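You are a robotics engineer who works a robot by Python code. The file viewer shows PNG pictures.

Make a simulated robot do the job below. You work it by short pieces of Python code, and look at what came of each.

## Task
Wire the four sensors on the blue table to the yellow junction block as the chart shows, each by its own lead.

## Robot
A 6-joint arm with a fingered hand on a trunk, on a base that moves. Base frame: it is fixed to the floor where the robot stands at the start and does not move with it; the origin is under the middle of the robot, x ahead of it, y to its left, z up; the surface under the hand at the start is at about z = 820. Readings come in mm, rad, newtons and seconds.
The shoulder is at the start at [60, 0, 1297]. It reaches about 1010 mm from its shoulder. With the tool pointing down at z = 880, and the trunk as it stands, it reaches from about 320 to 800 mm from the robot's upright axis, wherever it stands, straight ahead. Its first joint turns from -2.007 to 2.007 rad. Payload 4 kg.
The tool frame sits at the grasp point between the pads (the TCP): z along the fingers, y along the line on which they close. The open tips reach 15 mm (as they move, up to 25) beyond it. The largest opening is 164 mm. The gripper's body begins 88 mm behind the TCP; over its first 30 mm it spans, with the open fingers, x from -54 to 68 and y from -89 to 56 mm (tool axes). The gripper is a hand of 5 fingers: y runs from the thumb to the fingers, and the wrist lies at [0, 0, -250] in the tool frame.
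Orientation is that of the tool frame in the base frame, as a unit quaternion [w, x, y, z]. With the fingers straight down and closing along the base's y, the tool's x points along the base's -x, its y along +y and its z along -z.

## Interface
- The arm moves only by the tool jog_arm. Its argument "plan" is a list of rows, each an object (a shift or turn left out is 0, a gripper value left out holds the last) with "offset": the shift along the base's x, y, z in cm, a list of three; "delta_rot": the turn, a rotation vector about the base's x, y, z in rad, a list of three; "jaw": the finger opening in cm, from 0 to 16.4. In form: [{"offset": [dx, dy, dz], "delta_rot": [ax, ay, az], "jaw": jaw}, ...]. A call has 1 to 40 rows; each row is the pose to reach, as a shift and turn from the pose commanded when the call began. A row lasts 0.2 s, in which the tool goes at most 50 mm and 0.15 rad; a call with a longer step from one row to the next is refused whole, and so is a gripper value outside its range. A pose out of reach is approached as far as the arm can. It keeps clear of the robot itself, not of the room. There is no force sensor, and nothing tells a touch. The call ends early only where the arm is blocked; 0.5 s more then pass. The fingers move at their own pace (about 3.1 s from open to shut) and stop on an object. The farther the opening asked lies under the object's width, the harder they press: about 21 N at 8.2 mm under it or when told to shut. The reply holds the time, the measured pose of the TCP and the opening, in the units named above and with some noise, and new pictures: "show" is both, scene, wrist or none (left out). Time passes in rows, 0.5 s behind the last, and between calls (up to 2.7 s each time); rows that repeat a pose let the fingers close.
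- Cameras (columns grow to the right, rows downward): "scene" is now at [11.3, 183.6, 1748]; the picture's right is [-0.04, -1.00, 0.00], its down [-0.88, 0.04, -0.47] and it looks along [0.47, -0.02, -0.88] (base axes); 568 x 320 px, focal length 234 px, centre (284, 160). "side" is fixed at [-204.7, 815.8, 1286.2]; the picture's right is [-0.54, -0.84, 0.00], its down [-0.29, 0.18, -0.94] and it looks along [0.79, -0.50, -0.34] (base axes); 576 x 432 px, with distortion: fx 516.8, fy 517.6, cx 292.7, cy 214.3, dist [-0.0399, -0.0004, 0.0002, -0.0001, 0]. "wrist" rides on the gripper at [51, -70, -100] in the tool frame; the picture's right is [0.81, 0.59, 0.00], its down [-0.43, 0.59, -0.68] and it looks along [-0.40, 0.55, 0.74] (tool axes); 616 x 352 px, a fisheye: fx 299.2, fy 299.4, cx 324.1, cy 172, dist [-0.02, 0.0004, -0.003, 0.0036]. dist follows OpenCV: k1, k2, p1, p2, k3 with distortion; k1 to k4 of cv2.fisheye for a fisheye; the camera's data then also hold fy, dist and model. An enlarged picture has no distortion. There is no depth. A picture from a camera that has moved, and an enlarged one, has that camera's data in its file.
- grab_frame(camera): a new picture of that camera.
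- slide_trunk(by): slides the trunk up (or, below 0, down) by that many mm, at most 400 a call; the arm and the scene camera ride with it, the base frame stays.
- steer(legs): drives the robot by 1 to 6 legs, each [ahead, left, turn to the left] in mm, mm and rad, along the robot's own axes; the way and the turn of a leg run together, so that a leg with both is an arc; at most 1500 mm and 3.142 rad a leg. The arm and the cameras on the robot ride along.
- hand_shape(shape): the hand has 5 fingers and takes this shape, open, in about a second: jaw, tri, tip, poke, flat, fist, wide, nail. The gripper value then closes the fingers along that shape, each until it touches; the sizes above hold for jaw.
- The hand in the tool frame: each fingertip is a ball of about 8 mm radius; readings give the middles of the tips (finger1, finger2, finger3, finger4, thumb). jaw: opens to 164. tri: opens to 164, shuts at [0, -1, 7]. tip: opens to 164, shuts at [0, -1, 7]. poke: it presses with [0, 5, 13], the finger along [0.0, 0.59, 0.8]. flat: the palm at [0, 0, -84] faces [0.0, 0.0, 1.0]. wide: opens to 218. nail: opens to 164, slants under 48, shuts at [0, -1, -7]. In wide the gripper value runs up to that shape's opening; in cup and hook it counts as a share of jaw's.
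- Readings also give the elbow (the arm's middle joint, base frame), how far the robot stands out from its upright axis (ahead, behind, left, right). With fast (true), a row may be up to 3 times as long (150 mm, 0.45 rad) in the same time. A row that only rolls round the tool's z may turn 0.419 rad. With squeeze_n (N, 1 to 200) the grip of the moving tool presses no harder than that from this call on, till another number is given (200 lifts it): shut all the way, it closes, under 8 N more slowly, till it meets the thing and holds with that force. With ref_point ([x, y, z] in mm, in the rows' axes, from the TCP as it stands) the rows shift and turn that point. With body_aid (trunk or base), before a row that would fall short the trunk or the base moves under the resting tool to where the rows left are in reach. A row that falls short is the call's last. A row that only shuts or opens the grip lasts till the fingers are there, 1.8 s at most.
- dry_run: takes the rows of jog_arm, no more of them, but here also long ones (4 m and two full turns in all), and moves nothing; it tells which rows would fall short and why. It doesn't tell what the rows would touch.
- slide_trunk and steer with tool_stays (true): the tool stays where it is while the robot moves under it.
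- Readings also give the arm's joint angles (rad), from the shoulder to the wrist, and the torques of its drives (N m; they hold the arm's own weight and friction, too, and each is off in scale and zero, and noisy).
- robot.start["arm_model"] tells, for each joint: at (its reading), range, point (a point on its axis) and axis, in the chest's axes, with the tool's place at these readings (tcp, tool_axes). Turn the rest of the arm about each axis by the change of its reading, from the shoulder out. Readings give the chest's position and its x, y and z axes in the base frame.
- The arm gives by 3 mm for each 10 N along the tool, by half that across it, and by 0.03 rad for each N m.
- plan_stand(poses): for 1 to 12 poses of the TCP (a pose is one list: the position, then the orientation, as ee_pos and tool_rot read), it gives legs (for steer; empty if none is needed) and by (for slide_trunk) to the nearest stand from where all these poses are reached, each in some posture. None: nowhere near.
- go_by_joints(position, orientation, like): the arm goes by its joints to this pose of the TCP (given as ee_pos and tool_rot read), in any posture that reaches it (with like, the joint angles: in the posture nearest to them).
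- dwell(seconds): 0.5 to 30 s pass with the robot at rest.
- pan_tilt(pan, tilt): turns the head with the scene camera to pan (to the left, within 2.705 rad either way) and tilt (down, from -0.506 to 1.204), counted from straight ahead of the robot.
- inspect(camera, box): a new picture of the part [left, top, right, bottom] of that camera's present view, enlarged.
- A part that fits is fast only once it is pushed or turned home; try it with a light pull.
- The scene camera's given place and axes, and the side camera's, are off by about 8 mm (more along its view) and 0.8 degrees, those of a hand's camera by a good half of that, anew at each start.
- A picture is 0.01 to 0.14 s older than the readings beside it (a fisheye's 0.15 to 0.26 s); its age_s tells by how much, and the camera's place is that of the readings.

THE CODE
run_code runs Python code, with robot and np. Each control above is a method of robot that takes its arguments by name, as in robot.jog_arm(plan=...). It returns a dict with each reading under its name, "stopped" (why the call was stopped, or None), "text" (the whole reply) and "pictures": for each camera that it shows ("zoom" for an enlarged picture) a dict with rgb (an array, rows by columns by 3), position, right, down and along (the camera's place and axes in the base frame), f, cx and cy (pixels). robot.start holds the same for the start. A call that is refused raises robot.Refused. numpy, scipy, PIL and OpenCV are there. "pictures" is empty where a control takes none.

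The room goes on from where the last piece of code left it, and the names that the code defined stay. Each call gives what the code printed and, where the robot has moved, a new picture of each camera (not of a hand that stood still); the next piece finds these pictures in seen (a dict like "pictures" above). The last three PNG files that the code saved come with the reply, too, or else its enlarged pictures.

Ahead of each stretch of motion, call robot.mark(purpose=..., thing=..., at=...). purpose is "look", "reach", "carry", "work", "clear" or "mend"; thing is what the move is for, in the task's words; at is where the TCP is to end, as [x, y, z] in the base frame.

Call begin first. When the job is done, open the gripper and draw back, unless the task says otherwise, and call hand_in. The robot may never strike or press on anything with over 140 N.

Request:
begin()

```text
The code runs in /workdir/runs/start0.
time_s: 0.0
ee_pos: [516.9, -51.3, 1186.0]
tool_rot: [-0.001, 0.0, 1.0, 0.0]
width: 164.1
shape: jaw
fingertips: [[85.4, -28.7, 6.9], [53.1, 73.2, 7.1], [-53.7, 73.4, 7.2], [-85.0, -27.9, 7.2], [-0.9, -90.4, 7.2]]
joint angles: [0.113, 0.188, 0.0, 1.99, 0.0, 0.963, -1.684]
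joint torques: [1.77, -12.71, -0.53, -9.55, -0.06, -0.12, -0.03]
elbow: [163.7, -13.1, 1634.7]
trunk travel left (down, up): [-825.0, 165.0]
robot x, y, heading: [2.8, -0.7, -0.0]
stands out: [613.0, 308.0, 308.0, 308.0]
chest position: [1.8, 0.2, 1296.2]
chest axes: [[1.0, 0.0, -0.0011], [0.0, 1.0, -0.0007], [0.0011, 0.0007, 1.0]]
head pan, tilt: [-0.044, 1.079]
at 0 s; pictures: scene, wrist, side
```

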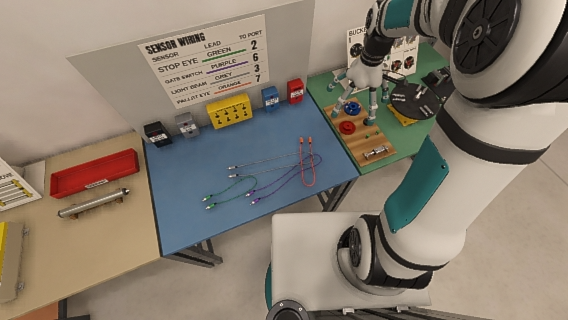

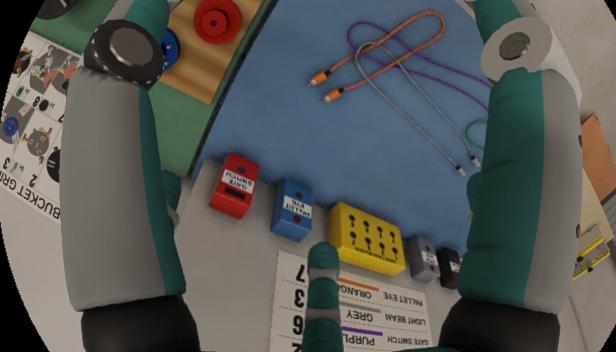

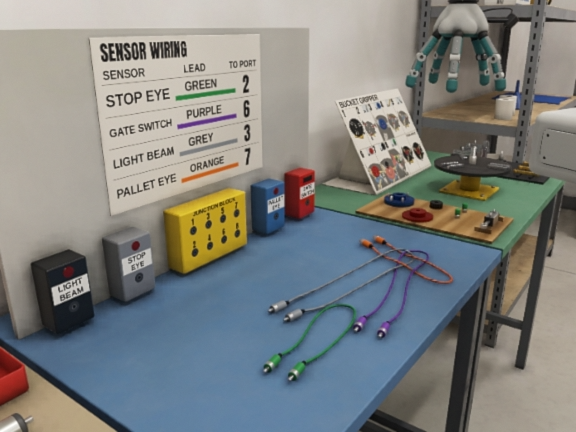

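```python
import numpy as np, cv2, json
from PIL import Image
print(robot.start.keys())
for k,v in robot.start.items():
    if k not in('pictures','text'): print(k,v)
for k,p in robot.start['pictures'].items():
    print(k,{a:(b if a!='rgb' else b.shape) for a,b in p.items()})
r=robot.inspect(camera='side',box=[150,160,330,295])
Image.fromarray(r['pictures']['zoom']['rgb']).save('a1.png')
print({a:(b if a!='rgb' else b.shape) for a,b in r['pictures']['zoom'].items()})
r=robot.inspect(camera='side',box=[20,215,180,345])
Image.fromarray(r['pictures']['zoom']['rgb']).save('a2.png')
r=robot.inspect(camera='side',box=[245,220,470,400])
Image.fromarray(r['pictures']['zoom']['rgb']).save('a3.png')
```

```text
dict_keys(['stopped', 'text', 'time_s', 'ee_pos', 'tool_rot', 'width', 'shape', 'fingertips', 'joint angles', 'joint torques', 'elbow', 'trunk travel left (down, up)', 'robot x, y, heading', 'stands out', 'chest position', 'chest axes', 'head pan, tilt', 'pictures', 'arm_model'])
stopped None
time_s 0.0
ee_pos [516.9, -51.3, 1186.0]
tool_rot [-0.001, 0.0, 1.0, 0.0]
width 164.1
shape jaw
fingertips [[85.4, -28.7, 6.9], [53.1, 73.2, 7.1], [-53.7, 73.4, 7.2], [-85.0, -27.9, 7.2], [-0.9, -90.4, 7.2]]
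joint angles [0.113, 0.188, 0.0, 1.99, 0.0, 0.963, -1.684]
joint torques [1.77, -12.71, -0.53, -9.55, -0.06, -0.12, -0.03]
elbow [163.7, -13.1, 1634.7]
trunk travel left (down, up) [-825.0, 165.0]
robot x, y, heading [2.8, -0.7, -0.0]
stands out [613.0, 308.0, 308.0, 308.0]
chest position [1.8, 0.2, 1296.2]
chest axes [[1.0, 0.0, -0.0011], [0.0, 1.0, -0.0007], [0.0011, 0.0007, 1.0]]
head pan, tilt [-0.044, 1.079]
arm_model {'at': [0.11362, 0.18815, 0.0, 1.99037, -0.00052, 0.9629, -1.68372], 'range': [[-1.95477, 1.95477], [-0.31416, 2.70526], [0.0, 0.0], [0.03491, 2.56563], [-2.86234, 2.86234], [-1.41372, 1.41372], [-3.00197, 3.00197]], 'point': [[58.7, -0.8, -99.6], [58.6, -0.9, 0.4], [78.1, -3.2, 104.4], [161.8, -12.9, 339.7], [289.5, -27.5, 298.0], [513.8, -52.9, 141.2], [513.9, -52.9, 71.2]], 'axis': [[0.0011, 0.0007, -1.0], [0.1133, 0.9936, 0.0008], [0.0, 0.0, 0.0], [0.1133, 0.9936, 0.0008], [0.8162, -0.0926, -0.5703], [0.113, 0.9936, 0.0004], [0.0011, 0.0003, -1.0]], 'slides': [False, False, False, False, False, False, False], 'tcp': [514.1, -52.8, -108.8], 'tool_axes': [[-1.0, 0.0003, -0.0011], [0.0003, 1.0, 0.0003], [0.0011, 0.0003, -1.0]]}
scene {'position': array([  11.3,  183.6, 1748. ]), 'right': array([-4.37e-02, -9.99e-01,  7.00e-04]), 'down': array([-0.8813,  0.0382, -0.4709]), 'along': array([ 0.4705, -0.0212, -0.8822]), 'f': 233.9, 'cx': 284.0, 'cy': 160.0, 'age_s': 0.026, 'rgb': (320, 568, 3)}
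wrist {'position': array([ 465.8, -121.9, 1287.3]), 'right': array([-8.081e-01,  5.891e-01,  2.000e-04]), 'down': array([0.4339, 0.595 , 0.6765]), 'along': array([ 0.3984,  0.5467, -0.7364]), 'f': 299.2, 'cx': 324.1, 'cy': 172.0, 'fy': 299.4, 'dist': array([-0.02  ,  0.0004, -0.003 ,  0.0036]), 'model': 'fisheye', 'age_s': 0.217, 'rgb': (352, 616, 3)}
side {'position': array([-204.7,  815.8, 1286.2]), 'right': array([-0.5363, -0.844 ,  0.    ]), 'down': array([-0.2855,  0.1815, -0.941 ]), 'along': array([ 0.7942, -0.5047, -0.3383]), 'f': 516.8, 'cx': 292.7, 'cy': 214.3, 'fy': 517.6, 'dist': array([-0.0399, -0.0004,  0.0002, -0.0001,  0.    ]), 'model': 'radial', 'age_s': 0.088, 'rgb': (432, 576, 3)}
{'position': array([-204.7,  815.8, 1286.2]), 'right': array([-0.5363, -0.844 ,  0.    ]), 'down': array([-0.2855,  0.1815, -0.941 ]), 'along': array([ 0.7942, -0.5047, -0.3383]), 'f': 1648.2, 'cx': 456.8, 'cy': 175.3, 'age_s': 0.088, 'rgb': (435, 576, 3)}
at 0 s; pictures: a1.png, a2.png, a3.png
```

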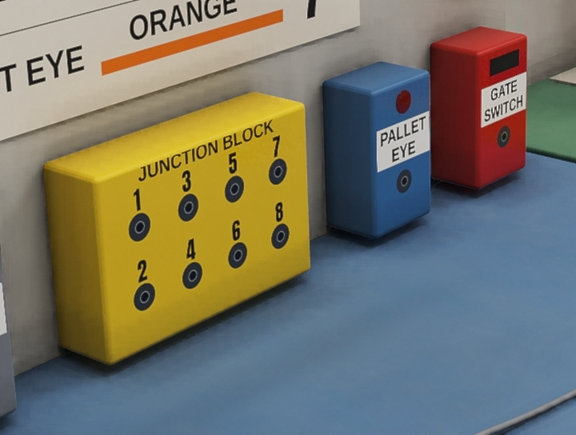

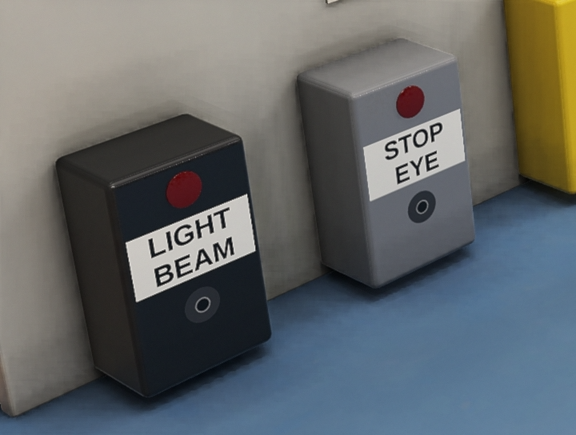

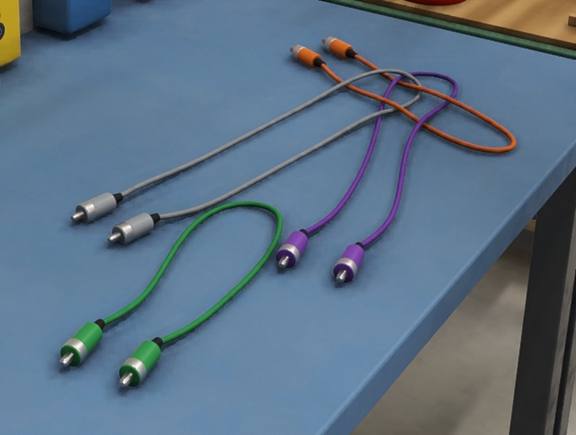

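```python
def zoom(cam,box,name=None):
    r=robot.inspect(camera=cam,box=box)
    p=r['pictures']['zoom']
    if name: Image.fromarray(p['rgb']).save(name)
    return p
Z={}
Z['s_chart']=zoom('side',[80,25,280,220],'a1.png')
Z['s_cross']=zoom('side',[355,228,460,300],'a2.png')
Z['s_green']=zoom('side',[250,310,346,390],'a3.png')
```

```text
at 0 s; pictures: a1.png, a2.png, a3.png
```

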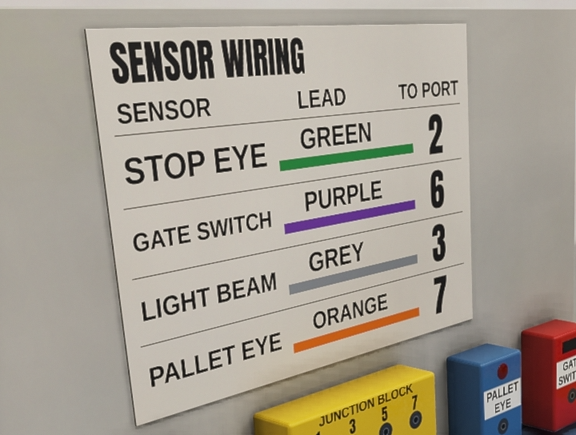

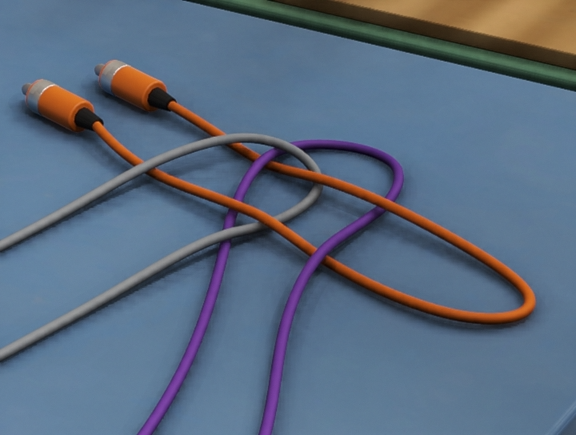

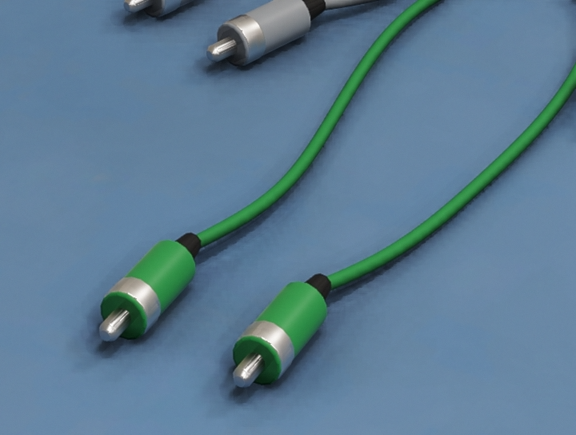

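```python
Z['c_leads']=zoom('scene',[190,125,340,220],'a1.png')
Z['c_block']=zoom('scene',[200,70,310,135],'a2.png')
Z['c_left']=zoom('scene',[130,95,230,155],'a3.png')
```

```text
at 0 s; pictures: a1.png, a2.png, a3.png
```

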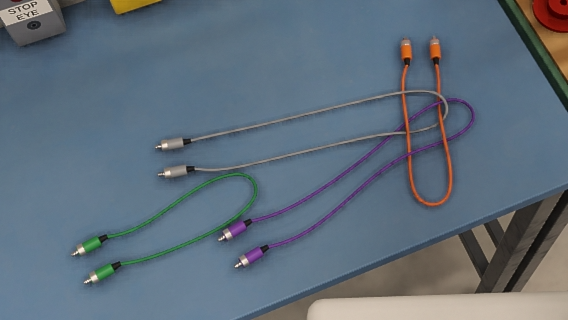

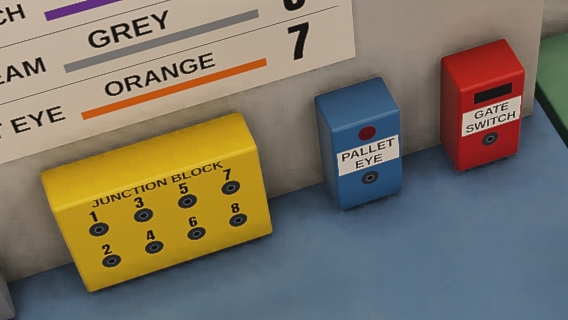

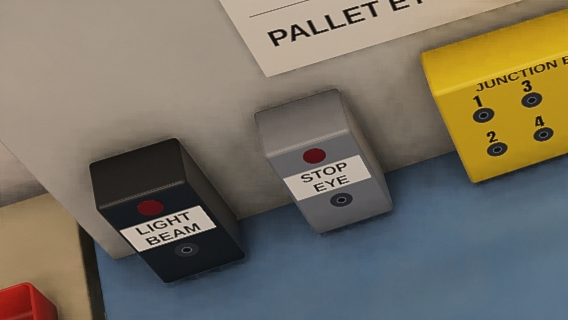

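```python
Z['w_block']=zoom('wrist',[315,190,475,300],'a1.png')
Z['w_right']=zoom('wrist',[195,140,335,250],'a2.png')
Z['w_leads']=zoom('wrist',[295,0,500,185],'a3.png')
for k in ['w_block','w_right','w_leads']:
    print({a:(b if a!='rgb' else b.shape) for a,b in Z[k].items()})
```

```text
{'position': array([ 465.8, -121.9, 1287.3]), 'right': array([-8.081e-01,  5.891e-01,  2.000e-04]), 'down': array([0.4339, 0.595 , 0.6765]), 'along': array([ 0.3984,  0.5467, -0.7364]), 'f': 972.3, 'cx': 31.5, 'cy': 30.9, 'age_s': 0.217, 'rgb': (616, 616, 3)}
{'position': array([ 465.8, -121.9, 1287.3]), 'right': array([-8.081e-01,  5.891e-01,  2.000e-04]), 'down': array([0.4339, 0.595 , 0.6765]), 'along': array([ 0.3984,  0.5467, -0.7364]), 'f': 1202.1, 'cx': 570.7, 'cy': 204.4, 'age_s': 0.217, 'rgb': (616, 616, 3)}
{'position': array([ 465.8, -121.9, 1287.3]), 'right': array([-8.081e-01,  5.891e-01,  2.000e-04]), 'down': array([0.4339, 0.595 , 0.6765]), 'along': array([ 0.3984,  0.5467, -0.7364]), 'f': 685.6, 'cx': 75.8, 'cy': 554.5, 'age_s': 0.217, 'rgb': (616, 616, 3)}
at 0 s; pictures: a1.png, a2.png, a3.png
```

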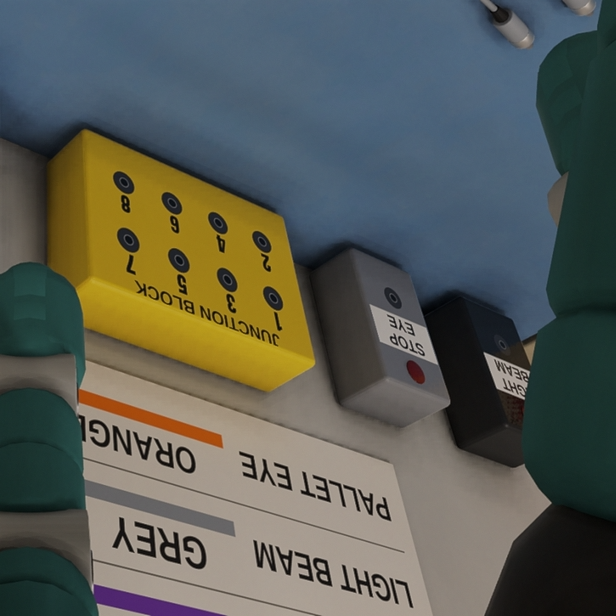

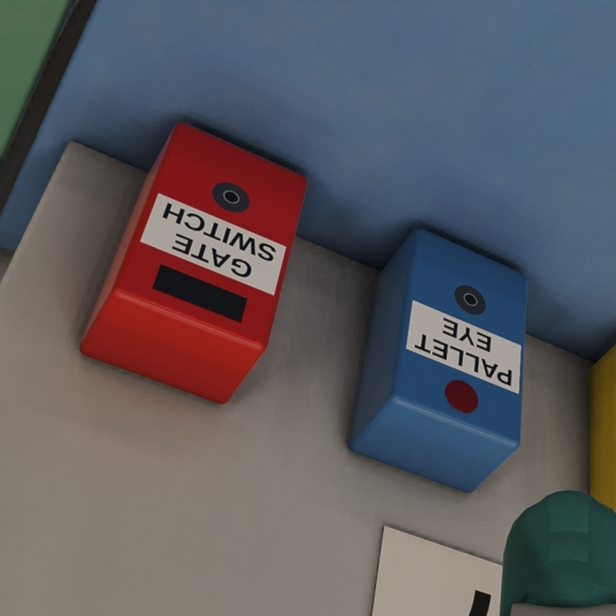

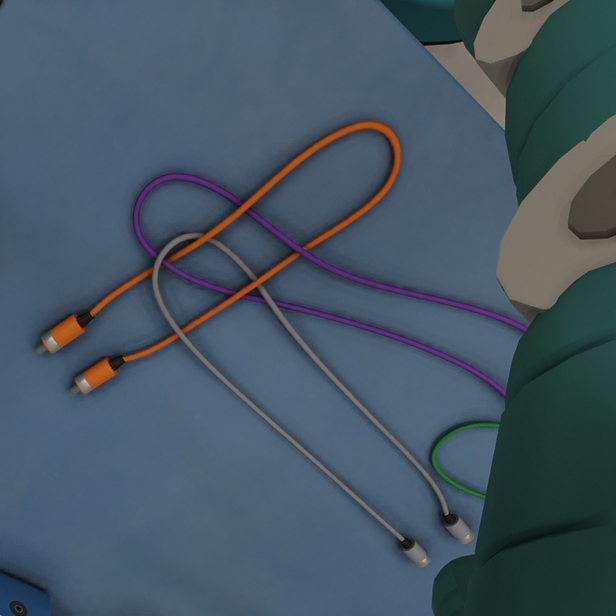

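```python
def ray(p,u,v):
    if p.get('model')=='fisheye':
        K=np.array([[p['f'],0,p['cx']],[0,p['fy'],p['cy']],[0,0,1]])
        x,y=cv2.fisheye.undistortPoints(np.array([[[u,v]]],float),K,np.array(p['dist'],float)).ravel()
    elif p.get('model')=='radial':
        K=np.array([[p['f'],0,p['cx']],[0,p['fy'],p['cy']],[0,0,1]])
        x,y=cv2.undistortPoints(np.array([[[u,v]]],float),K,np.array(p['dist'],float)).ravel()
    else:
        x=(u-p['cx'])/p['f']; y=(v-p['cy'])/p['f']
    d=np.array(p['along'])+x*np.array(p['right'])+y*np.array(p['down'])
    return np.array(p['position'],float),d/np.linalg.norm(d)
def tri(rays):
    A=np.zeros((3,3));b=np.zeros(3)
    for o,d in rays:
        M=np.eye(3)-np.outer(d,d);A+=M;b+=M@o
    X=np.linalg.solve(A,b)
    return X,[float(np.linalg.norm(np.cross(X-o,d))) for o,d in rays]
def onz(p,u,v,z):
    o,d=ray(p,u,v);return o+d*(z-o[2])/d[2]
np.set_printoptions(precision=1,suppress=True,linewidth=160)
Z['s_block']=zoom('side',[150,160,330,295])
Z['s_left']=zoom('side',[20,215,180,345])
Z['s_leads']=zoom('side',[245,220,470,400])
obs0={
'p1':[('s_block',139.5,227),('c_block',99,229.5),('w_block',273,298)],
'p2':[('s_block',144,297),('c_block',111.5,261),('w_block',262,241.5)],
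'p3':[('s_block',188.5,207),('c_block',143.5,215.5),('w_block',227,279.5)],
'p4':[('s_block',192,275),('c_block',154,246.5),('w_block',218,222.5)],
'p5':[('s_block',234,189),('c_block',187.5,201.5),('w_block',178.5,260)],
'p6':[('s_block',237.5,255),('c_block',196.5,233.5),('w_block',171.5,203)],
'p7':[('s_block',277.5,171),('c_block',231,188),('w_block',128,240.5)],
'p8':[('s_block',280.5,236),('c_block',238,220),('w_block',123.5,183)],
'pallet':[('s_block',404,181),('c_block',370,177.5),('w_right',470,299.5)],
'gate':[('s_block',504,136),('c_block',490,139),('w_right',231,197)],
'stop':[('s_left',422,206.5),('c_left',341,200),('w_block',393,297.5)],
'beam':[('s_left',203,304.5),('c_left',186.5,250),('w_block',502,343)],
'or1tip':[('s_leads',292,49),('c_leads',405.5,37),('w_leads',73,390)],
'or2tip':[('s_leads',324,41),('c_leads',434,35.5),('w_leads',38,351)],
'gy1back':[('s_leads',121,196),('c_leads',191,140.5),('w_leads',402,540)],
'gy2back':[('s_leads',159,217),('c_leads',194,168.5),('w_leads',447,514)],
'gr1tip':[('s_leads',60,363),('c_leads',72,255)],
'gr2tip':[('s_leads',121,385),('c_leads',84,283)],
'pu1tip':[('s_leads',280,265),('c_leads',219,240)],
'pu2tip':[('s_leads',337,280),('c_leads',235,266)],
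}
for k,o in obs0.items():
    X,e=tri([ray(Z[n],u,v) for n,u,v in o]); print(k,X,np.array(e))
```

```text
p1 [691.1 465.2 910.3] [11.1 11.6  7.8]
p2 [690.8 465.2 863.2] [11.5 11.8  8.2]
p3 [706.3 425.8 910.2] [11.3 11.7  7.7]
p4 [706.3 425.8 863.2] [11.7 11.7  8.4]
p5 [721.9 386.5 909.6] [11.6 11.9  7.7]
p6 [721.6 386.2 862.7] [11.9 11.7  8. ]
p7 [737.1 346.9 909.8] [11.9 12.1  7.4]
p8 [736.8 346.8 862.7] [11.9 11.8  7.8]
pallet [787.2 217.9 861.2] [12.8 12.2  7.9]
gate [835.2  94.8 860.2] [13.5 12.3  7.7]
stop [640.9 593.2 864. ] [10.6 11.2  8.1]
beam [593.9 714.4 864.2] [10.  10.9  8.4]
or1tip [629.1  85.8 825.1] [14.7 10.6  9.7]
or2tip [630.5  45.2 824.5] [14.  10.4  9.1]
gy1back [477.  377.1 827.8] [12.   9.6  8.3]
gy2back [436.2 370.4 828.2] [12.1  8.8  8.7]
gr1tip [338.5 512.8 818.3] [8. 8.]
gr2tip [302.  493.2 818.7] [7.2 7.2]
pu1tip [351.  333.1 818.3] [8.7 8.7]
pu2tip [316.8 312.2 818.1] [8.4 8.4]
at 0 s; pictures: 014_zoom.png, 015_zoom.png, 016_zoom.png
```

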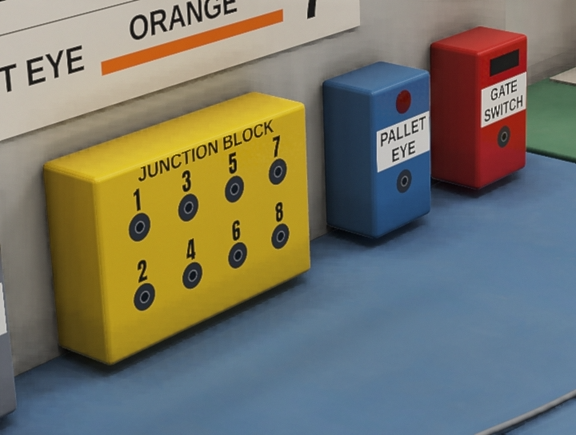

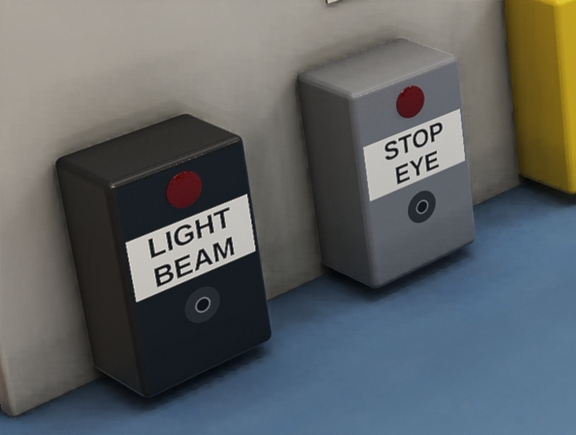

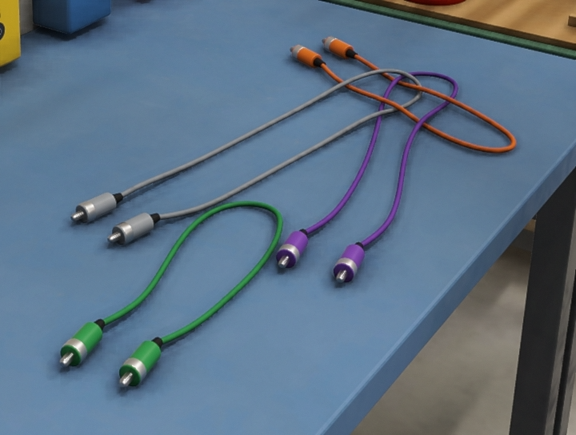

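```python
Z['s_hand']=zoom('side',[395,0,525,100],'a1.png')
Z['c_gp']=zoom('scene',[195,160,290,214],'a2.png')
Z['c_cross']=zoom('scene',[260,132,355,192],'a3.png')
```

```text
at 0 s; pictures: a1.png, a2.png, a3.png
```

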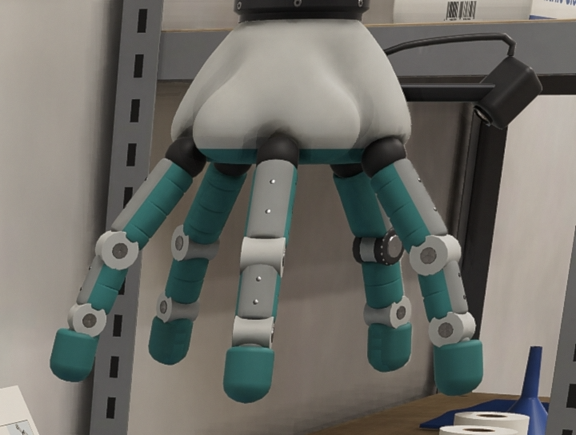

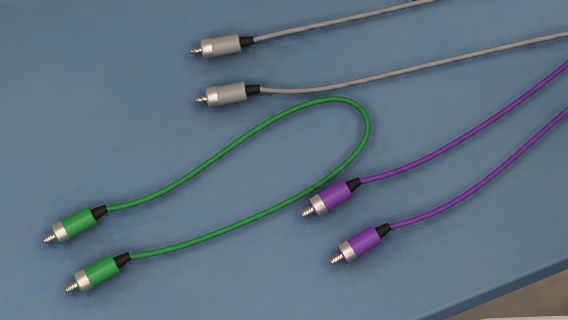

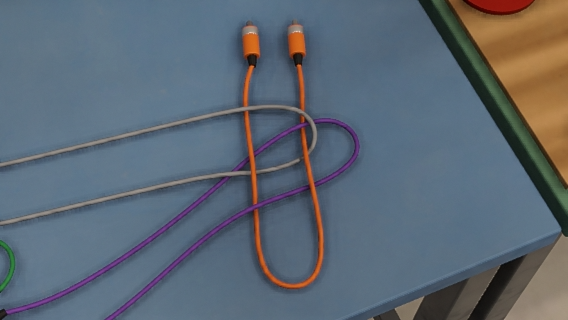

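```python
from scipy.optimize import least_squares
from scipy.spatial.transform import Rotation as Rot
from scipy import ndimage as ndi
def camR(p): 
    R=np.array([p['right'],p['down'],p['along']],float).T
    U,_,Vt=np.linalg.svd(R); return U@Vt
def proj0(p,X):
    c=camR(p).T@(np.array(X,float)-np.array(p['position']))
    x,y=c[0]/c[2],c[1]/c[2]
    if p.get('model')=='fisheye':
        r=np.hypot(c[0],c[1]);th=np.arctan2(r,c[2]);k=p['dist']
        td=th*(1+k[0]*th**2+k[1]*th**4+k[2]*th**6+k[3]*th**8)
        return np.array([p['f']*td*c[0]/r+p['cx'],p['fy']*td*c[1]/r+p['cy']])
    if p.get('model')=='radial':
        k=p['dist'];r2=x*x+y*y;s=1+k[0]*r2+k[1]*r2*r2
        return np.array([p['f']*(x*s+2*k[2]*x*y+k[3]*(r2+2*x*x))+p['cx'],p['fy']*(y*s+k[2]*(r2+2*y*y)+2*k[3]*x*y)+p['cy']])
    return np.array([p['f']*x+p['cx'],p['f']*y+p['cy']])
def fit_disc(p,u,v,rad,dbg=None):
    im=p['rgb'].astype(np.float32)
    c=np.array([u,v],float)
    for it in range(3):
        pts=[]
        for a in np.linspace(0,2*np.pi,72,endpoint=False):
            rs=np.arange(0.55*rad,1.5*rad,0.25)
            xs=c[0]+rs*np.cos(a);ys=c[1]+rs*np.sin(a)
            prof=np.stack([ndi.map_coordinates(im[...,k],[ys,xs],order=1) for k in range(3)],1)
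            g=np.linalg.norm(ndi.gaussian_filter1d(prof,3,axis=0,order=1),axis=1)
            i=np.argmax(g);pts.append([xs[i],ys[i]])
        pts=np.array(pts,np.float32);keep=np.ones(len(pts),bool)
        for j in range(4):
            e=cv2.fitEllipse(pts[keep]);a=np.radians(e[2]);d=pts-np.array(e[0])
            q=np.stack([(d[:,0]*np.cos(a)+d[:,1]*np.sin(a))/(e[1][0]/2),(-d[:,0]*np.sin(a)+d[:,1]*np.cos(a))/(e[1][1]/2)],1)
            res=np.abs(np.linalg.norm(q,axis=1)-1)*rad
            keep=res<max(np.percentile(res,70),0.4)
        c=np.array(e[0])
    return c,e[1],float(res[keep].mean())
rads={'s_block':12,'s_left':16,'c_block':8.5,'c_left':9.5,'w_block':11,'w_right':16}
OBS=[]  # (name, camtype, picture, u, v)
ct={'s':'side','c':'scene','w':'wrist'}
for k,o in obs0.items():
    for n,u,v in o:
        if n in rads:
            c,ax,r=fit_disc(Z[n],u,v,rads[n])
            print(k,n,c-[u,v],np.array(ax),round(r,2))
            if np.linalg.norm(c-[u,v])<1.6: u,v=c
            OBS.append((k,ct[n[0]],n,u,v,0.5))
        else: OBS.append((k,ct[n[0]],n,u,v,1.5))
```

```text
p1 s_block [-0.5 -0.3] [20.3 29.2] 0.08
p1 c_block [-0.5 -0.5] [13.1 20.1] 0.11
p1 w_block [-0.4 -0. ] [14.6 27.5] 0.07
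p2 s_block [-0.1 -0.6] [19.6 28.7] 0.08
p2 c_block [-0.4 -0.5] [12.  19.3] 0.11
p2 w_block [-0.7 -0. ] [13.6 25.5] 0.12
p3 s_block [-0.7  0.1] [19.  28.2] 0.07
p3 c_block [-0.5 -0.7] [13.1 19.6] 0.11
p3 w_block [-0.3 -0. ] [15.4 27.5] 0.07
p4 s_block [-0.1  0. ] [18.4 27.6] 0.09
p4 c_block [-0.3  0.3] [12.  18.8] 0.13
p4 w_block [-0.6  0.1] [14.  25.7] 0.08
p5 s_block [-0.1 -0.3] [18.1 27.3] 0.08
p5 c_block [-0.4 -0.6] [13.1 19.5] 0.11
p5 w_block [-0.1  0. ] [16.4 28.1] 0.08
p6 s_block [-0.3 -0.2] [17.5 26.8] 0.1
p6 c_block [-0.4 -0.5] [11.8 18.7] 0.11
p6 w_block [-0.2 -0.1] [14.9 26.3] 0.09
p7 s_block [-0.3  0.2] [17.  26.5] 0.1
p7 c_block [-0.7 -0.8] [12.8 19.3] 0.08
p7 w_block [-0.2 -0.8] [17.4 28.5] 0.08
p8 s_block [-0.7 -0.2] [16.5 25.9] 0.1
p8 c_block [-0.3 -0.4] [11.9 18.5] 0.11
p8 w_block [-0.3 -0.8] [15.7 26.5] 0.08
pallet s_block [-0.4 -0.3] [14.5 23.8] 0.14
pallet c_block [-1.  -3.3] [16.8 20.9] 0.4
pallet w_right [-6.4 10.3] [32.2 45.3] 1.51
gate s_block [-7.  -2.7] [25.3 27.9] 0.59
gate c_block [-3.3 -3.4] [17.9 21. ] 0.51
gate w_right [-0.6 -0.1] [26.7 39.6] 0.07
stop s_left [-0.7 -0.2] [25.1 34.3] 0.08
stop c_left [ 0.2 -5. ] [22.  25.6] 0.37
stop w_block [-4.6  3.4] [22.6 28.6] 0.44
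beam s_left [-1.1 -0.3] [30.2 40.6] 0.08
beam c_left [ 0.2 -6.7] [14.7 35.4] 0.49
beam w_block [1.1 1.7] [22.5 30.6] 1.09
at 0 s; pictures: none, as the robot has not moved
```

```python
ang=np.radians(21.3)
NW=np.array([np.cos(ang),np.sin(ang),0]); LW=np.array([-np.sin(ang),np.cos(ang),0]); UP=np.array([0,0,1.])
def fit_sock(p,u,v,X,R0=8.5,band=(0.75,1.25)):
    im=p['rgb'].astype(np.float32)
    c=np.array([u,v],float); c0=proj0(p,X)
    dirs=np.array([proj0(p,X+R0*(np.cos(a)*LW+np.sin(a)*UP))-c0 for a in np.linspace(0,2*np.pi,72,endpoint=False)])
    for it in range(3):
        pts=[]
        for d in dirs:
            L=np.linalg.norm(d)
            rs=np.arange(0.5,1.5,0.2/L)
            xs=c[0]+rs*d[0];ys=c[1]+rs*d[1]
            prof=np.stack([ndi.map_coordinates(im[...,k],[ys,xs],order=1) for k in range(3)],1)
            g=np.linalg.norm(ndi.gaussian_filter1d(prof,3,axis=0,order=1),axis=1)
            g[(rs<band[0])|(rs>band[1])]=0
            i=np.argmax(g);pts.append([xs[i],ys[i]])
        pts=np.array(pts,np.float32);keep=np.ones(len(pts),bool)
        for j in range(4):
            e=cv2.fitEllipse(pts[keep]);a=np.radians(e[2]);d=pts-np.array(e[0])
            q=np.stack([(d[:,0]*np.cos(a)+d[:,1]*np.sin(a))/(e[1][0]/2),(-d[:,0]*np.sin(a)+d[:,1]*np.cos(a))/(e[1][1]/2)],1)
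            res=np.abs(np.linalg.norm(q,axis=1)-1)*np.mean(e[1])/2
            keep=res<max(np.percentile(res,70),0.3)
        c=np.array(e[0])
    sc=np.median(np.linalg.norm(pts-c,axis=1)/np.linalg.norm(dirs,axis=1))*R0
    return c,sc,float(res[keep].mean())
P0={k:tri([ray(Z[n],u,v) for n,u,v in o])[0] for k,o in obs0.items()}
OBS=[]
for k,o in obs0.items():
    for n,u,v in o:
        if n in rads:
            c,sc,r=fit_sock(Z[n],u,v,P0[k])
            print(k,n,c-[u,v],round(sc,2),round(r,2))
            s=0.3
            if np.linalg.norm(c-[u,v])<1.6 and r<0.25: u,v=c
            else: u,v,s=u-.4,v-.3,0.8
            OBS.append((k,ct[n[0]],n,u,v,s))
        else: OBS.append((k,ct[n[0]],n,u-.4,v-.3,1.5))
```

```text
p1 s_block [-0.5 -0.3] 8.99 0.06
p1 c_block [-0.5 -0.5] 8.91 0.07
p1 w_block [-0.4 -0. ] 9.05 0.06
p2 s_block [-0.  -0.6] 8.93 0.07
p2 c_block [-0.4 -0.5] 8.85 0.1
p2 w_block [-0.7 -0. ] 9.01 0.07
p3 s_block [-0.7  0.1] 8.97 0.06
p3 c_block [-0.5 -0.6] 8.86 0.09
p3 w_block [-0.3 -0. ] 8.98 0.06
p4 s_block [-0.1 -0. ] 8.89 0.05
p4 c_block [-0.2  0.3] 8.79 0.09
p4 w_block [-0.6  0.1] 8.99 0.07
p5 s_block [-0.1 -0.4] 8.99 0.06
p5 c_block [-0.5 -0.6] 8.96 0.07
p5 w_block [-0.1  0.1] 9.09 0.08
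p6 s_block [-0.3 -0.2] 8.92 0.08
p6 c_block [-0.4 -0.5] 8.84 0.09
p6 w_block [-0.1 -0.1] 9.02 0.07
p7 s_block [-0.2  0.2] 8.98 0.07
p7 c_block [-0.7 -0.8] 8.91 0.09
p7 w_block [-0.2 -0.8] 9.09 0.07
p8 s_block [-0.7 -0.2] 8.91 0.08
p8 c_block [-0.3 -0.4] 8.86 0.09
p8 w_block [-0.3 -0.8] 9.04 0.06
pallet s_block [-0.4 -0.3] 9.07 0.07
pallet c_block [-0.5 -0.5] 9.07 0.1
pallet w_right [-0.4  0. ] 9.24 0.08
gate s_block [-0.7  0.2] 8.97 0.08
gate c_block [-0.5 -0.7] 8.92 0.08
gate w_right [-0.6 -0.1] 9.22 0.07
stop s_left [-0.7 -0.1] 9.1 0.06
stop c_left [-0.1 -0.7] 9.08 0.09
stop w_block [-0.6  0.2] 9.09 0.09
beam s_left [-1.1 -0.3] 9.17 0.09
beam c_left [-0.3 -0.7] 9.07 0.09
beam w_block [-0.3  1.6] 9.15 0.11
at 0 s; pictures: none, as the robot has not moved
```

```python
def normxy(p,u,v):
    o,d=ray(p,u+0.5,v+0.5); c=camR(p).T@d; return c/np.linalg.norm(c)
CAMS=['side','scene','wrist']
PRI={'side':(8,0.014),'scene':(8,0.014),'wrist':(4,0.007)}
def corr(p,cam,E,dv=None):
    R=camR(p); e=E[cam]
    o=np.array(p['position'],float)+R@e[:3]; R2=R@Rot.from_rotvec(e[3:]).as_matrix()
    if dv is not None:
        o=o+dv[:3]; R2=Rot.from_rotvec(dv[3:]).as_matrix()@R2
    return o,R2
VIEW={}  # picture name -> view id (pictures that share the same reading noise)
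def BA(OBS,P0,extra=None,fixed={},verbose=True,vs=(0.5,0.001)):
    names=sorted({o[0] for o in OBS if o[0] not in fixed})
    views=sorted({VIEW.get(o[2],o[1]+'0') for o in OBS if o[1]!='side'})
    pre=[(o[0],o[1],Z[o[2]],normxy(Z[o[2]],o[3],o[4]),o[5]/Z[o[2]]['f'],VIEW.get(o[2],o[1]+'0'),camR(Z[o[2]])) for o in OBS]
    nv=len(views)
    def unpack(x):
        E={c:x[6*i:6*i+6]*np.r_[[1]*3,[1e-3]*3] for i,c in enumerate(CAMS)}
        V={v:x[18+6*i:24+6*i]*np.r_[[1]*3,[1e-3]*3] for i,v in enumerate(views)}
        P={n:x[18+6*nv+3*i:21+6*nv+3*i] for i,n in enumerate(names)}; P.update(fixed)
        return E,V,P
    def f(x):
        E,V,P=unpack(x); r=[]
        RE={c:Rot.from_rotvec(E[c][3:]).as_matrix() for c in CAMS}
        RV={v:Rot.from_rotvec(V[v][3:]).as_matrix() for v in views}
        for n,c,p,d,s,v,R in pre:
            o=p['position']+R@E[c][:3]; R2=R@RE[c]
            if c!='side': o=o+V[v][:3]; R2=RV[v]@R2
            q=R2.T@(P[n]-o)
            r+=[(q[0]/q[2]-d[0]/d[2])/s,(q[1]/q[2]-d[1]/d[2])/s]
        for c in CAMS:
            r+=list(E[c][:3]/PRI[c][0])+list(E[c][3:]/PRI[c][1])
        for v in views: r+=list(V[v][:3]/vs[0])+list(V[v][3:]/vs[1])
        if extra: r+=list(extra(P,E))
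        return np.array(r)
    x0=np.r_[np.zeros(18+6*nv),np.concatenate([P0[n] for n in names])]
    s=least_squares(f,x0,loss='soft_l1',f_scale=2.0)
    E,V,P=unpack(s.x)
    C=np.linalg.pinv(s.jac.T@s.jac); sd=np.sqrt(np.diag(C))
    if verbose:
        for i,c in enumerate(CAMS): print(c,E[c][:3],E[c][3:]*1000,'sd',sd[6*i:6*i+6])
        for i,n in enumerate(names): print(n,P[n],'sd',sd[18+6*nv+3*i:21+6*nv+3*i])
        rr=s.fun[:2*len(OBS)].reshape(-1,2); print('rms',np.sqrt((rr**2).mean()))
        for o,e in zip(OBS,rr):
            if np.linalg.norm(e)>3: print('big',o[:3],e)
    return E,V,P
SOCK=['p1','p2','p3','p4','p5','p6','p7','p8','pallet','gate','stop','beam']
def extra(P,E):
    r=[]
    for a,b in [('p1','p2'),('p3','p4'),('p5','p6'),('p7','p8')]:
        r+=list((P[a]-P[b])[:2]/0.1)
    for a in ['p3','p5','p7']: r.append((P[a][2]-P['p1'][2])/0.1)
    for a in ['gate','stop','beam']: r.append((P[a][2]-P['pallet'][2])/0.2)
    for a in ['gr1tip','gr2tip','pu1tip','pu2tip','or2tip']: 
        if a in P: r.append((P[a][2]-P['or1tip'][2])/1)
    return r
E,V,P=BA(OBS,P0,extra)
```

```text
side [ 8.2 -3.8 -3.3] [-1.6  9.   3.1] sd [6.2 4.8 6.5 2.4 4.8 3.1]
scene [-2.6  0.1 -0.7] [ 0.3 -4.2 -2.9] sd [4.4 4.8 4.9 4.  3.4 4.6]
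wrist [-0.8  0.1  1.9] [-6.1 -6.8  0.5] sd [3.9 3.6 3.6 3.4 3.9 4. ]
beam [594.3 709.7 868.6] sd [5.5 5.9 5.4]
gate [826.1  91.9 868.6] sd [5.7 4.3 5.4]
gr1tip [327.8 510.1 830.8] sd [4.5 4.8 5.5]
gr2tip [291.4 490.7 830.7] sd [4.4 4.7 5.5]
gy1back [475.6 373.6 831.5] sd [4.4 4.3 5.5]
gy2back [434.9 367.1 831.5] sd [4.3 4.2 5.4]
or1tip [623.7  83.5 830.7] sd [4.6 3.9 5.4]
or2tip [624.7  43.5 830.7] sd [4.6 3.9 5.5]
p1 [688.1 459.7 915.6] sd [5.2 4.8 5.1]
p2 [688.1 459.7 868.7] sd [5.2 4.8 5.4]
p3 [702.8 420.5 915.6] sd [5.2 4.7 5.1]
p4 [702.8 420.5 868.7] sd [5.2 4.7 5.4]
p5 [717.6 381.1 915.6] sd [5.2 4.6 5.1]
p6 [717.6 381.1 868.7] sd [5.2 4.6 5.4]
p7 [732.3 341.8 915.6] sd [5.3 4.5 5.1]
p8 [732.3 341.8 868.7] sd [5.3 4.5 5.4]
pallet [780.4 213.6 868.6] sd [5.4 4.3 5.4]
pu1tip [339.1 332.9 830.7] sd [4.1 4.1 5.5]
pu2tip [305.1 312.5 830.5] sd [4.  4.1 5.5]
stop [639.9 588.  868.7] sd [5.4 5.3 5.4]
rms 0.2870748171886562
at 0 s; pictures: none, as the robot has not moved
```

```python
ang=np.radians(20.57)
NW=np.array([np.cos(ang),np.sin(ang),0]); LW=np.array([-np.sin(ang),np.cos(ang),0])
def cpic(p,cam,dv=None):
    o,R=corr(p,cam,E,dv); q=dict(p); q['position']=o;q['right'],q['down'],q['along']=R.T; return q
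def projN(p,X):
    c=(np.asarray(X,float)-p['position'])@camR(p)
    if p.get('model')=='fisheye':
        r=np.hypot(c[...,0],c[...,1])+1e-9;th=np.arctan2(r,c[...,2]);k=p['dist']
        td=th*(1+k[0]*th**2+k[1]*th**4+k[2]*th**6+k[3]*th**8)
        return np.stack([p['f']*td*c[...,0]/r+p['cx']-.5,p['fy']*td*c[...,1]/r+p['cy']-.5],-1)
    x,y=c[...,0]/c[...,2],c[...,1]/c[...,2]
    if p.get('model')=='radial':
        k=p['dist'];r2=x*x+y*y;s=1+k[0]*r2+k[1]*r2*r2
        return np.stack([p['f']*x*s+p['cx']-.5,p['fy']*y*s+p['cy']-.5],-1)
    return np.stack([p['f']*x+p['cx']-.5,p['f']*y+p['cy']-.5],-1)
def ortho(q,c,ex,ey,w,h,s,grid=10):
    # picture right=ex, picture down=ey, s px per mm
    us=(np.arange(int(w*s))+.5)/s-w/2; vs=(np.arange(int(h*s))+.5)/s-h/2
    X=np.asarray(c)+us[None,:,None]*np.asarray(ex)+vs[:,None,None]*np.asarray(ey)
    uv=projN(q,X).astype(np.float32)
    im=cv2.remap(q['rgb'],uv[...,0],uv[...,1],cv2.INTER_CUBIC)
    if grid:
        ov=im.copy()
        for g in np.arange(-(w//2//grid)*grid,w/2,grid): cv2.line(ov,(int((g+w/2)*s),0),(int((g+w/2)*s),im.shape[0]),(255,255,0) if g==0 else (255,255,255),1)
        for g in np.arange(-(h//2//grid)*grid,h/2,grid): cv2.line(ov,(0,int((g+h/2)*s)),(im.shape[1],int((g+h/2)*s)),(255,255,0) if g==0 else (255,255,255),1)
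        im=cv2.addWeighted(im,0.75,ov,0.25,0)
    return im
q=cpic(Z['c_gp'],'scene')
def onzq(q,u,v,z): return onz(q,u+.5,v+.5,z)
a=onzq(q,66,290.5,830.5);b=onzq(q,130,256.5,830.5);d=(b-a)/np.linalg.norm(b-a);print(a,b,np.linalg.norm(b-a))
im1=ortho(q,a+30*d,d,np.cross(d,UP),80,40,10,5)
q2=cpic(Z['s_green'],'side')
im2=ortho(q2,a+30*d,d,np.cross(d,UP),80,40,10,5)
Image.fromarray(np.vstack([im1,im2])).save('a1.png')
Z['c_all']=zoom('scene',[120,60,380,270])
q=cpic(Z['c_all'],'scene')
O=np.array([710.2,400.8,0])
Image.fromarray(ortho(q,O-200*NW+[0,0,824],-LW,-NW,900,600,1.2,50)).save('a2.png')
for k in P: print(k,np.array([(P[k]-O)@NW,(P[k]-O)@LW,P[k][2]]))
```

```text
[291.  490.  830.5] [313.1 449.1 830.5] 46.51467683233142
beam [  0.  329.9 868.6]
gate [  -0.1 -329.9  868.6]
gr1tip [-319.6  236.6  830.8]
gr2tip [-360.5  231.3  830.7]
gy1back [-229.2   57.   831.5]
gy2back [-269.6   65.1  831.5]
or1tip [-192.4 -266.7  830.7]
or2tip [-205.6 -304.5  830.7]
p1 [ -0.   62.9 915.6]
p2 [ -0.   62.9 868.7]
p3 [ -0.   21.  915.6]
p4 [ -0.   21.  868.7]
p5 [ -0.  -21.  915.6]
p6 [ -0.  -21.  868.7]
p7 [ -0.  -63.  915.6]
p8 [ -0.  -63.  868.7]
pallet [  -0.1 -199.9  868.6]
pu1tip [-371.3   66.8  830.7]
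pu2tip [-410.3   59.6  830.5]
stop [ -0.1 200.  868.7]
at 0 s; pictures: a1.png, a2.png
```

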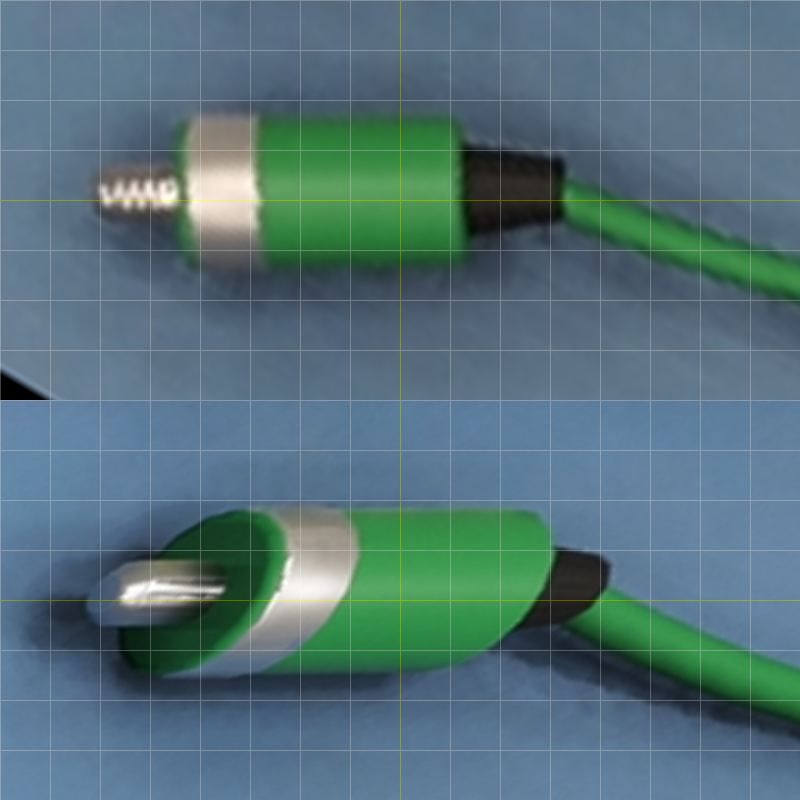

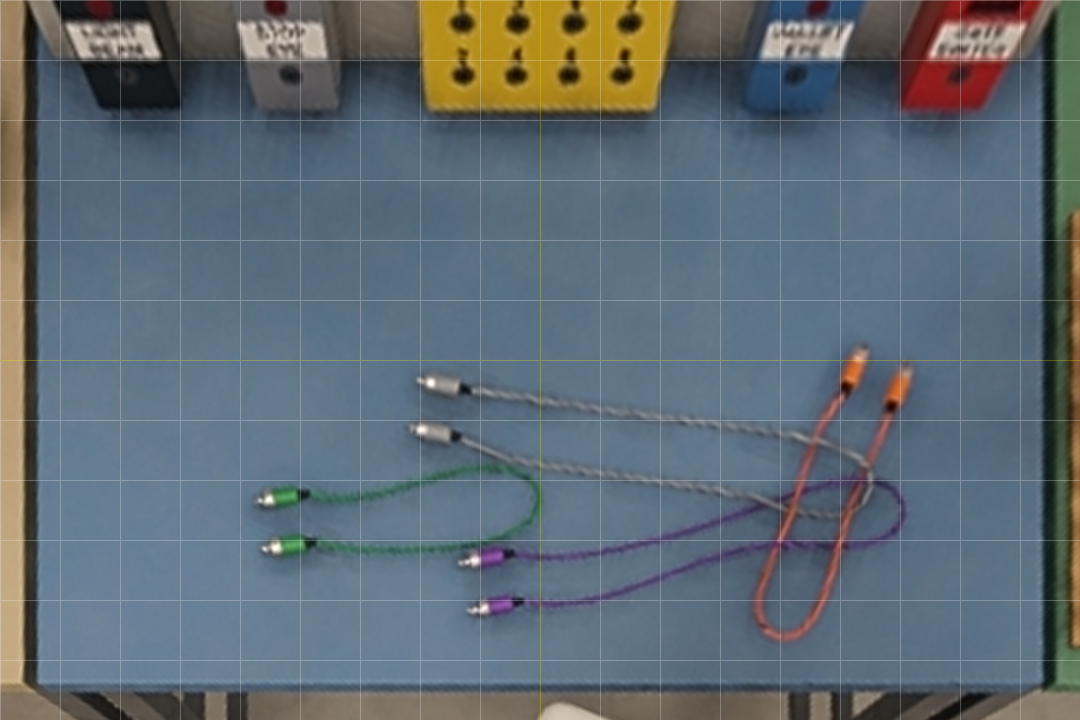

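```python
def T(X): X=np.asarray(X); return np.array([(X-O)@NW,(X-O)@LW,X[2]])
def B(n,l,z): return O+n*NW+l*LW+np.array([0,0,z])
def triq(lst):
    return tri([ray(cpic(Z[n],ct[n[0]]),u+.5,v+.5) for n,u,v in lst])
for nm,l in {
 'block top front left':[('s_block',99,181),('c_block',56,210),('w_block',314,364)],
 'block top back left':[('s_block',44,162),('c_block',41,171),('w_block',267,392)],
 'block bottom front left':[('s_block',110,365),('c_block',91,292),('w_block',283,216)],
 'block top front right':[('s_block',305,102),('c_block',257,148),('w_block',90,279)],
 'stop top front left':[('s_left',352,97),('c_left',268,158),('w_block',449,402)],
 'stop top back left':[('s_left',298,73),('c_left',254,111),('w_block',403,427)],
 'stop bottom front left':[('s_left',376,289),('c_left',321,234),('w_block',411,274)],
 'chart bl':[('s_chart',135,425),('c_left',267,76),('w_block',393,462)],
 'chart br':[('s_chart',473,319),('c_block',355,56),('w_right',384,526)],
 'gate top front r':[('s_block',527,36),('c_block',525,68),('w_right',115,293)],
}.items():
    X,e=triq(l); print(nm,T(X),np.array(e))
q=cpic(Z['w_right'],'wrist')
o,d=ray(q,72,141); 
for n in (45,50,55): 
    t=(n-T(o)[0])/(d@NW); print('panel foot',T(o+t*d))
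q=cpic(Z['s_hand'],'side')
tcp=np.array(robot.start['ee_pos'])
for nm,ft in zip(['f1','f2','f3','f4','th'],robot.start['fingertips']):
    X=tcp+np.array([-ft[0],ft[1],-ft[2]]); print(nm,projN(q,X))
# plane view of finger 3 / thumb
def radial_view(q,angdeg):
    a=np.radians(angdeg); e=np.array([-np.cos(a),np.sin(a),0])
    return ortho(q,tcp+[0,0,60],e,-UP,260,200,4,10)
Image.fromarray(radial_view(q,126)).save('a1.png')
Image.fromarray(radial_view(q,-18)).save('a2.png')
```

```text
block top front left [  0.5  91.5 955. ] [1.1 0.6 1.2]
block top back left [ 48.1  92.4 956.1] [0.1 0.1 0.1]
block bottom front left [  0.5  93.  833.2] [0.8 1.2 0.7]
block top front right [  0.3 -94.4 955.8] [0.9 1.1 0.3]
stop top front left [  1.1 232.4 943.9] [0.7 1.2 0.6]
stop top back left [ 47.7 232.8 946.3] [0.2 1.2 1.1]
stop bottom front left [ -0.5 232.6 834.1] [1.6 2.6 1.8]
chart bl [ 48.2 209.9 978.7] [1.  1.  1.5]
chart br [  47.7 -209.9  978.7] [1.  0.5 0.5]
gate top front r [   1.9 -363.7  945.5] [1.3 1.6 0.9]
panel foot [  45.  -403.5  830.2]
panel foot [  50.  -403.5  825.2]
panel foot [  55.  -403.5  820.2]
f1 [438.6 389.3]
f2 [230.9 396.9]
f3 [ 57.9 375.8]
f4 [156.  359.2]
th [369.4 366.4]
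at 0 s; pictures: a1.png, a2.png
```

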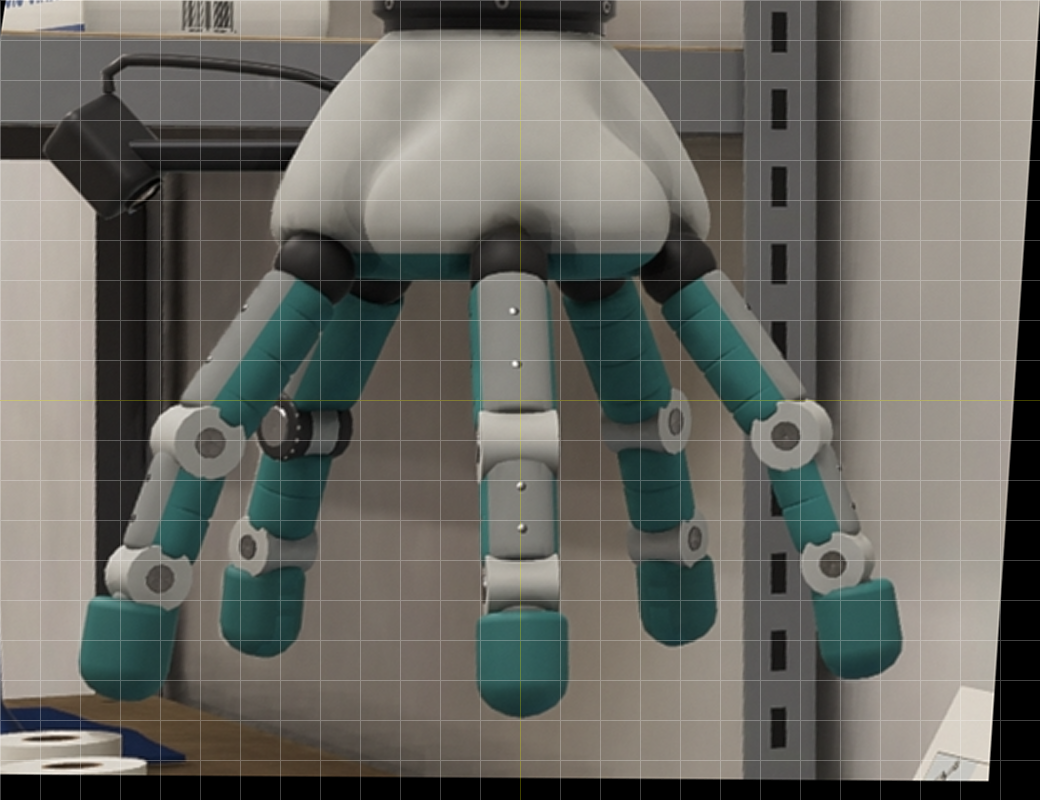

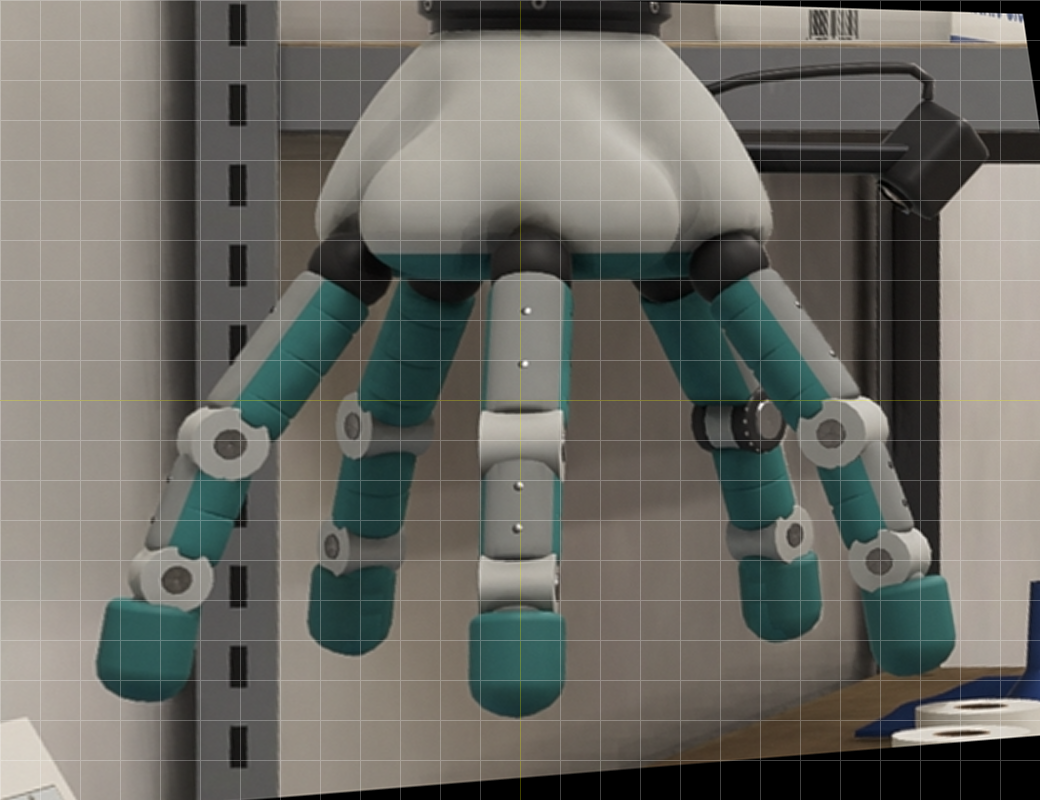

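```python
robot.mark(purpose='reach',thing='green lead plug',at=[340,490,900])
r=robot.hand_shape(shape='tip')
print(r['text'])
Z['s_hand2']=zoom('side',[380,0,540,120],'a1.png')
```

```text
time_s: 0.9
ee_pos: [517.2, -51.5, 1186.1]
tool_rot: [-0.001, 0.0, 1.0, 0.0]
width: 164.1
shape: tip
fingertips: [[108.8, -35.0, -6.7], [53.1, 73.2, 7.1], [-53.7, 73.4, 7.2], [-108.9, -34.3, -6.7], [-0.9, -90.4, 7.2]]
joint angles: [0.113, 0.19, 0.0, 1.988, -0.002, 0.965, -1.682]
joint torques: [1.43, -12.5, 0.48, -9.24, -0.01, -0.09, -0.04]
elbow: [163.7, -13.1, 1634.7]
trunk travel left (down, up): [-825.0, 165.0]
robot x, y, heading: [2.8, -0.7, -0.0]
stands out: [640.0, 308.0, 308.0, 308.0]
chest position: [1.9, 0.2, 1296.2]
chest axes: [[1.0, 0.0, -0.0011], [0.0, 1.0, -0.0007], [0.0011, 0.0007, 1.0]]
head pan, tilt: [-0.044, 1.079]
at 1 s; pictures: scene, wrist, side, a1.png
```

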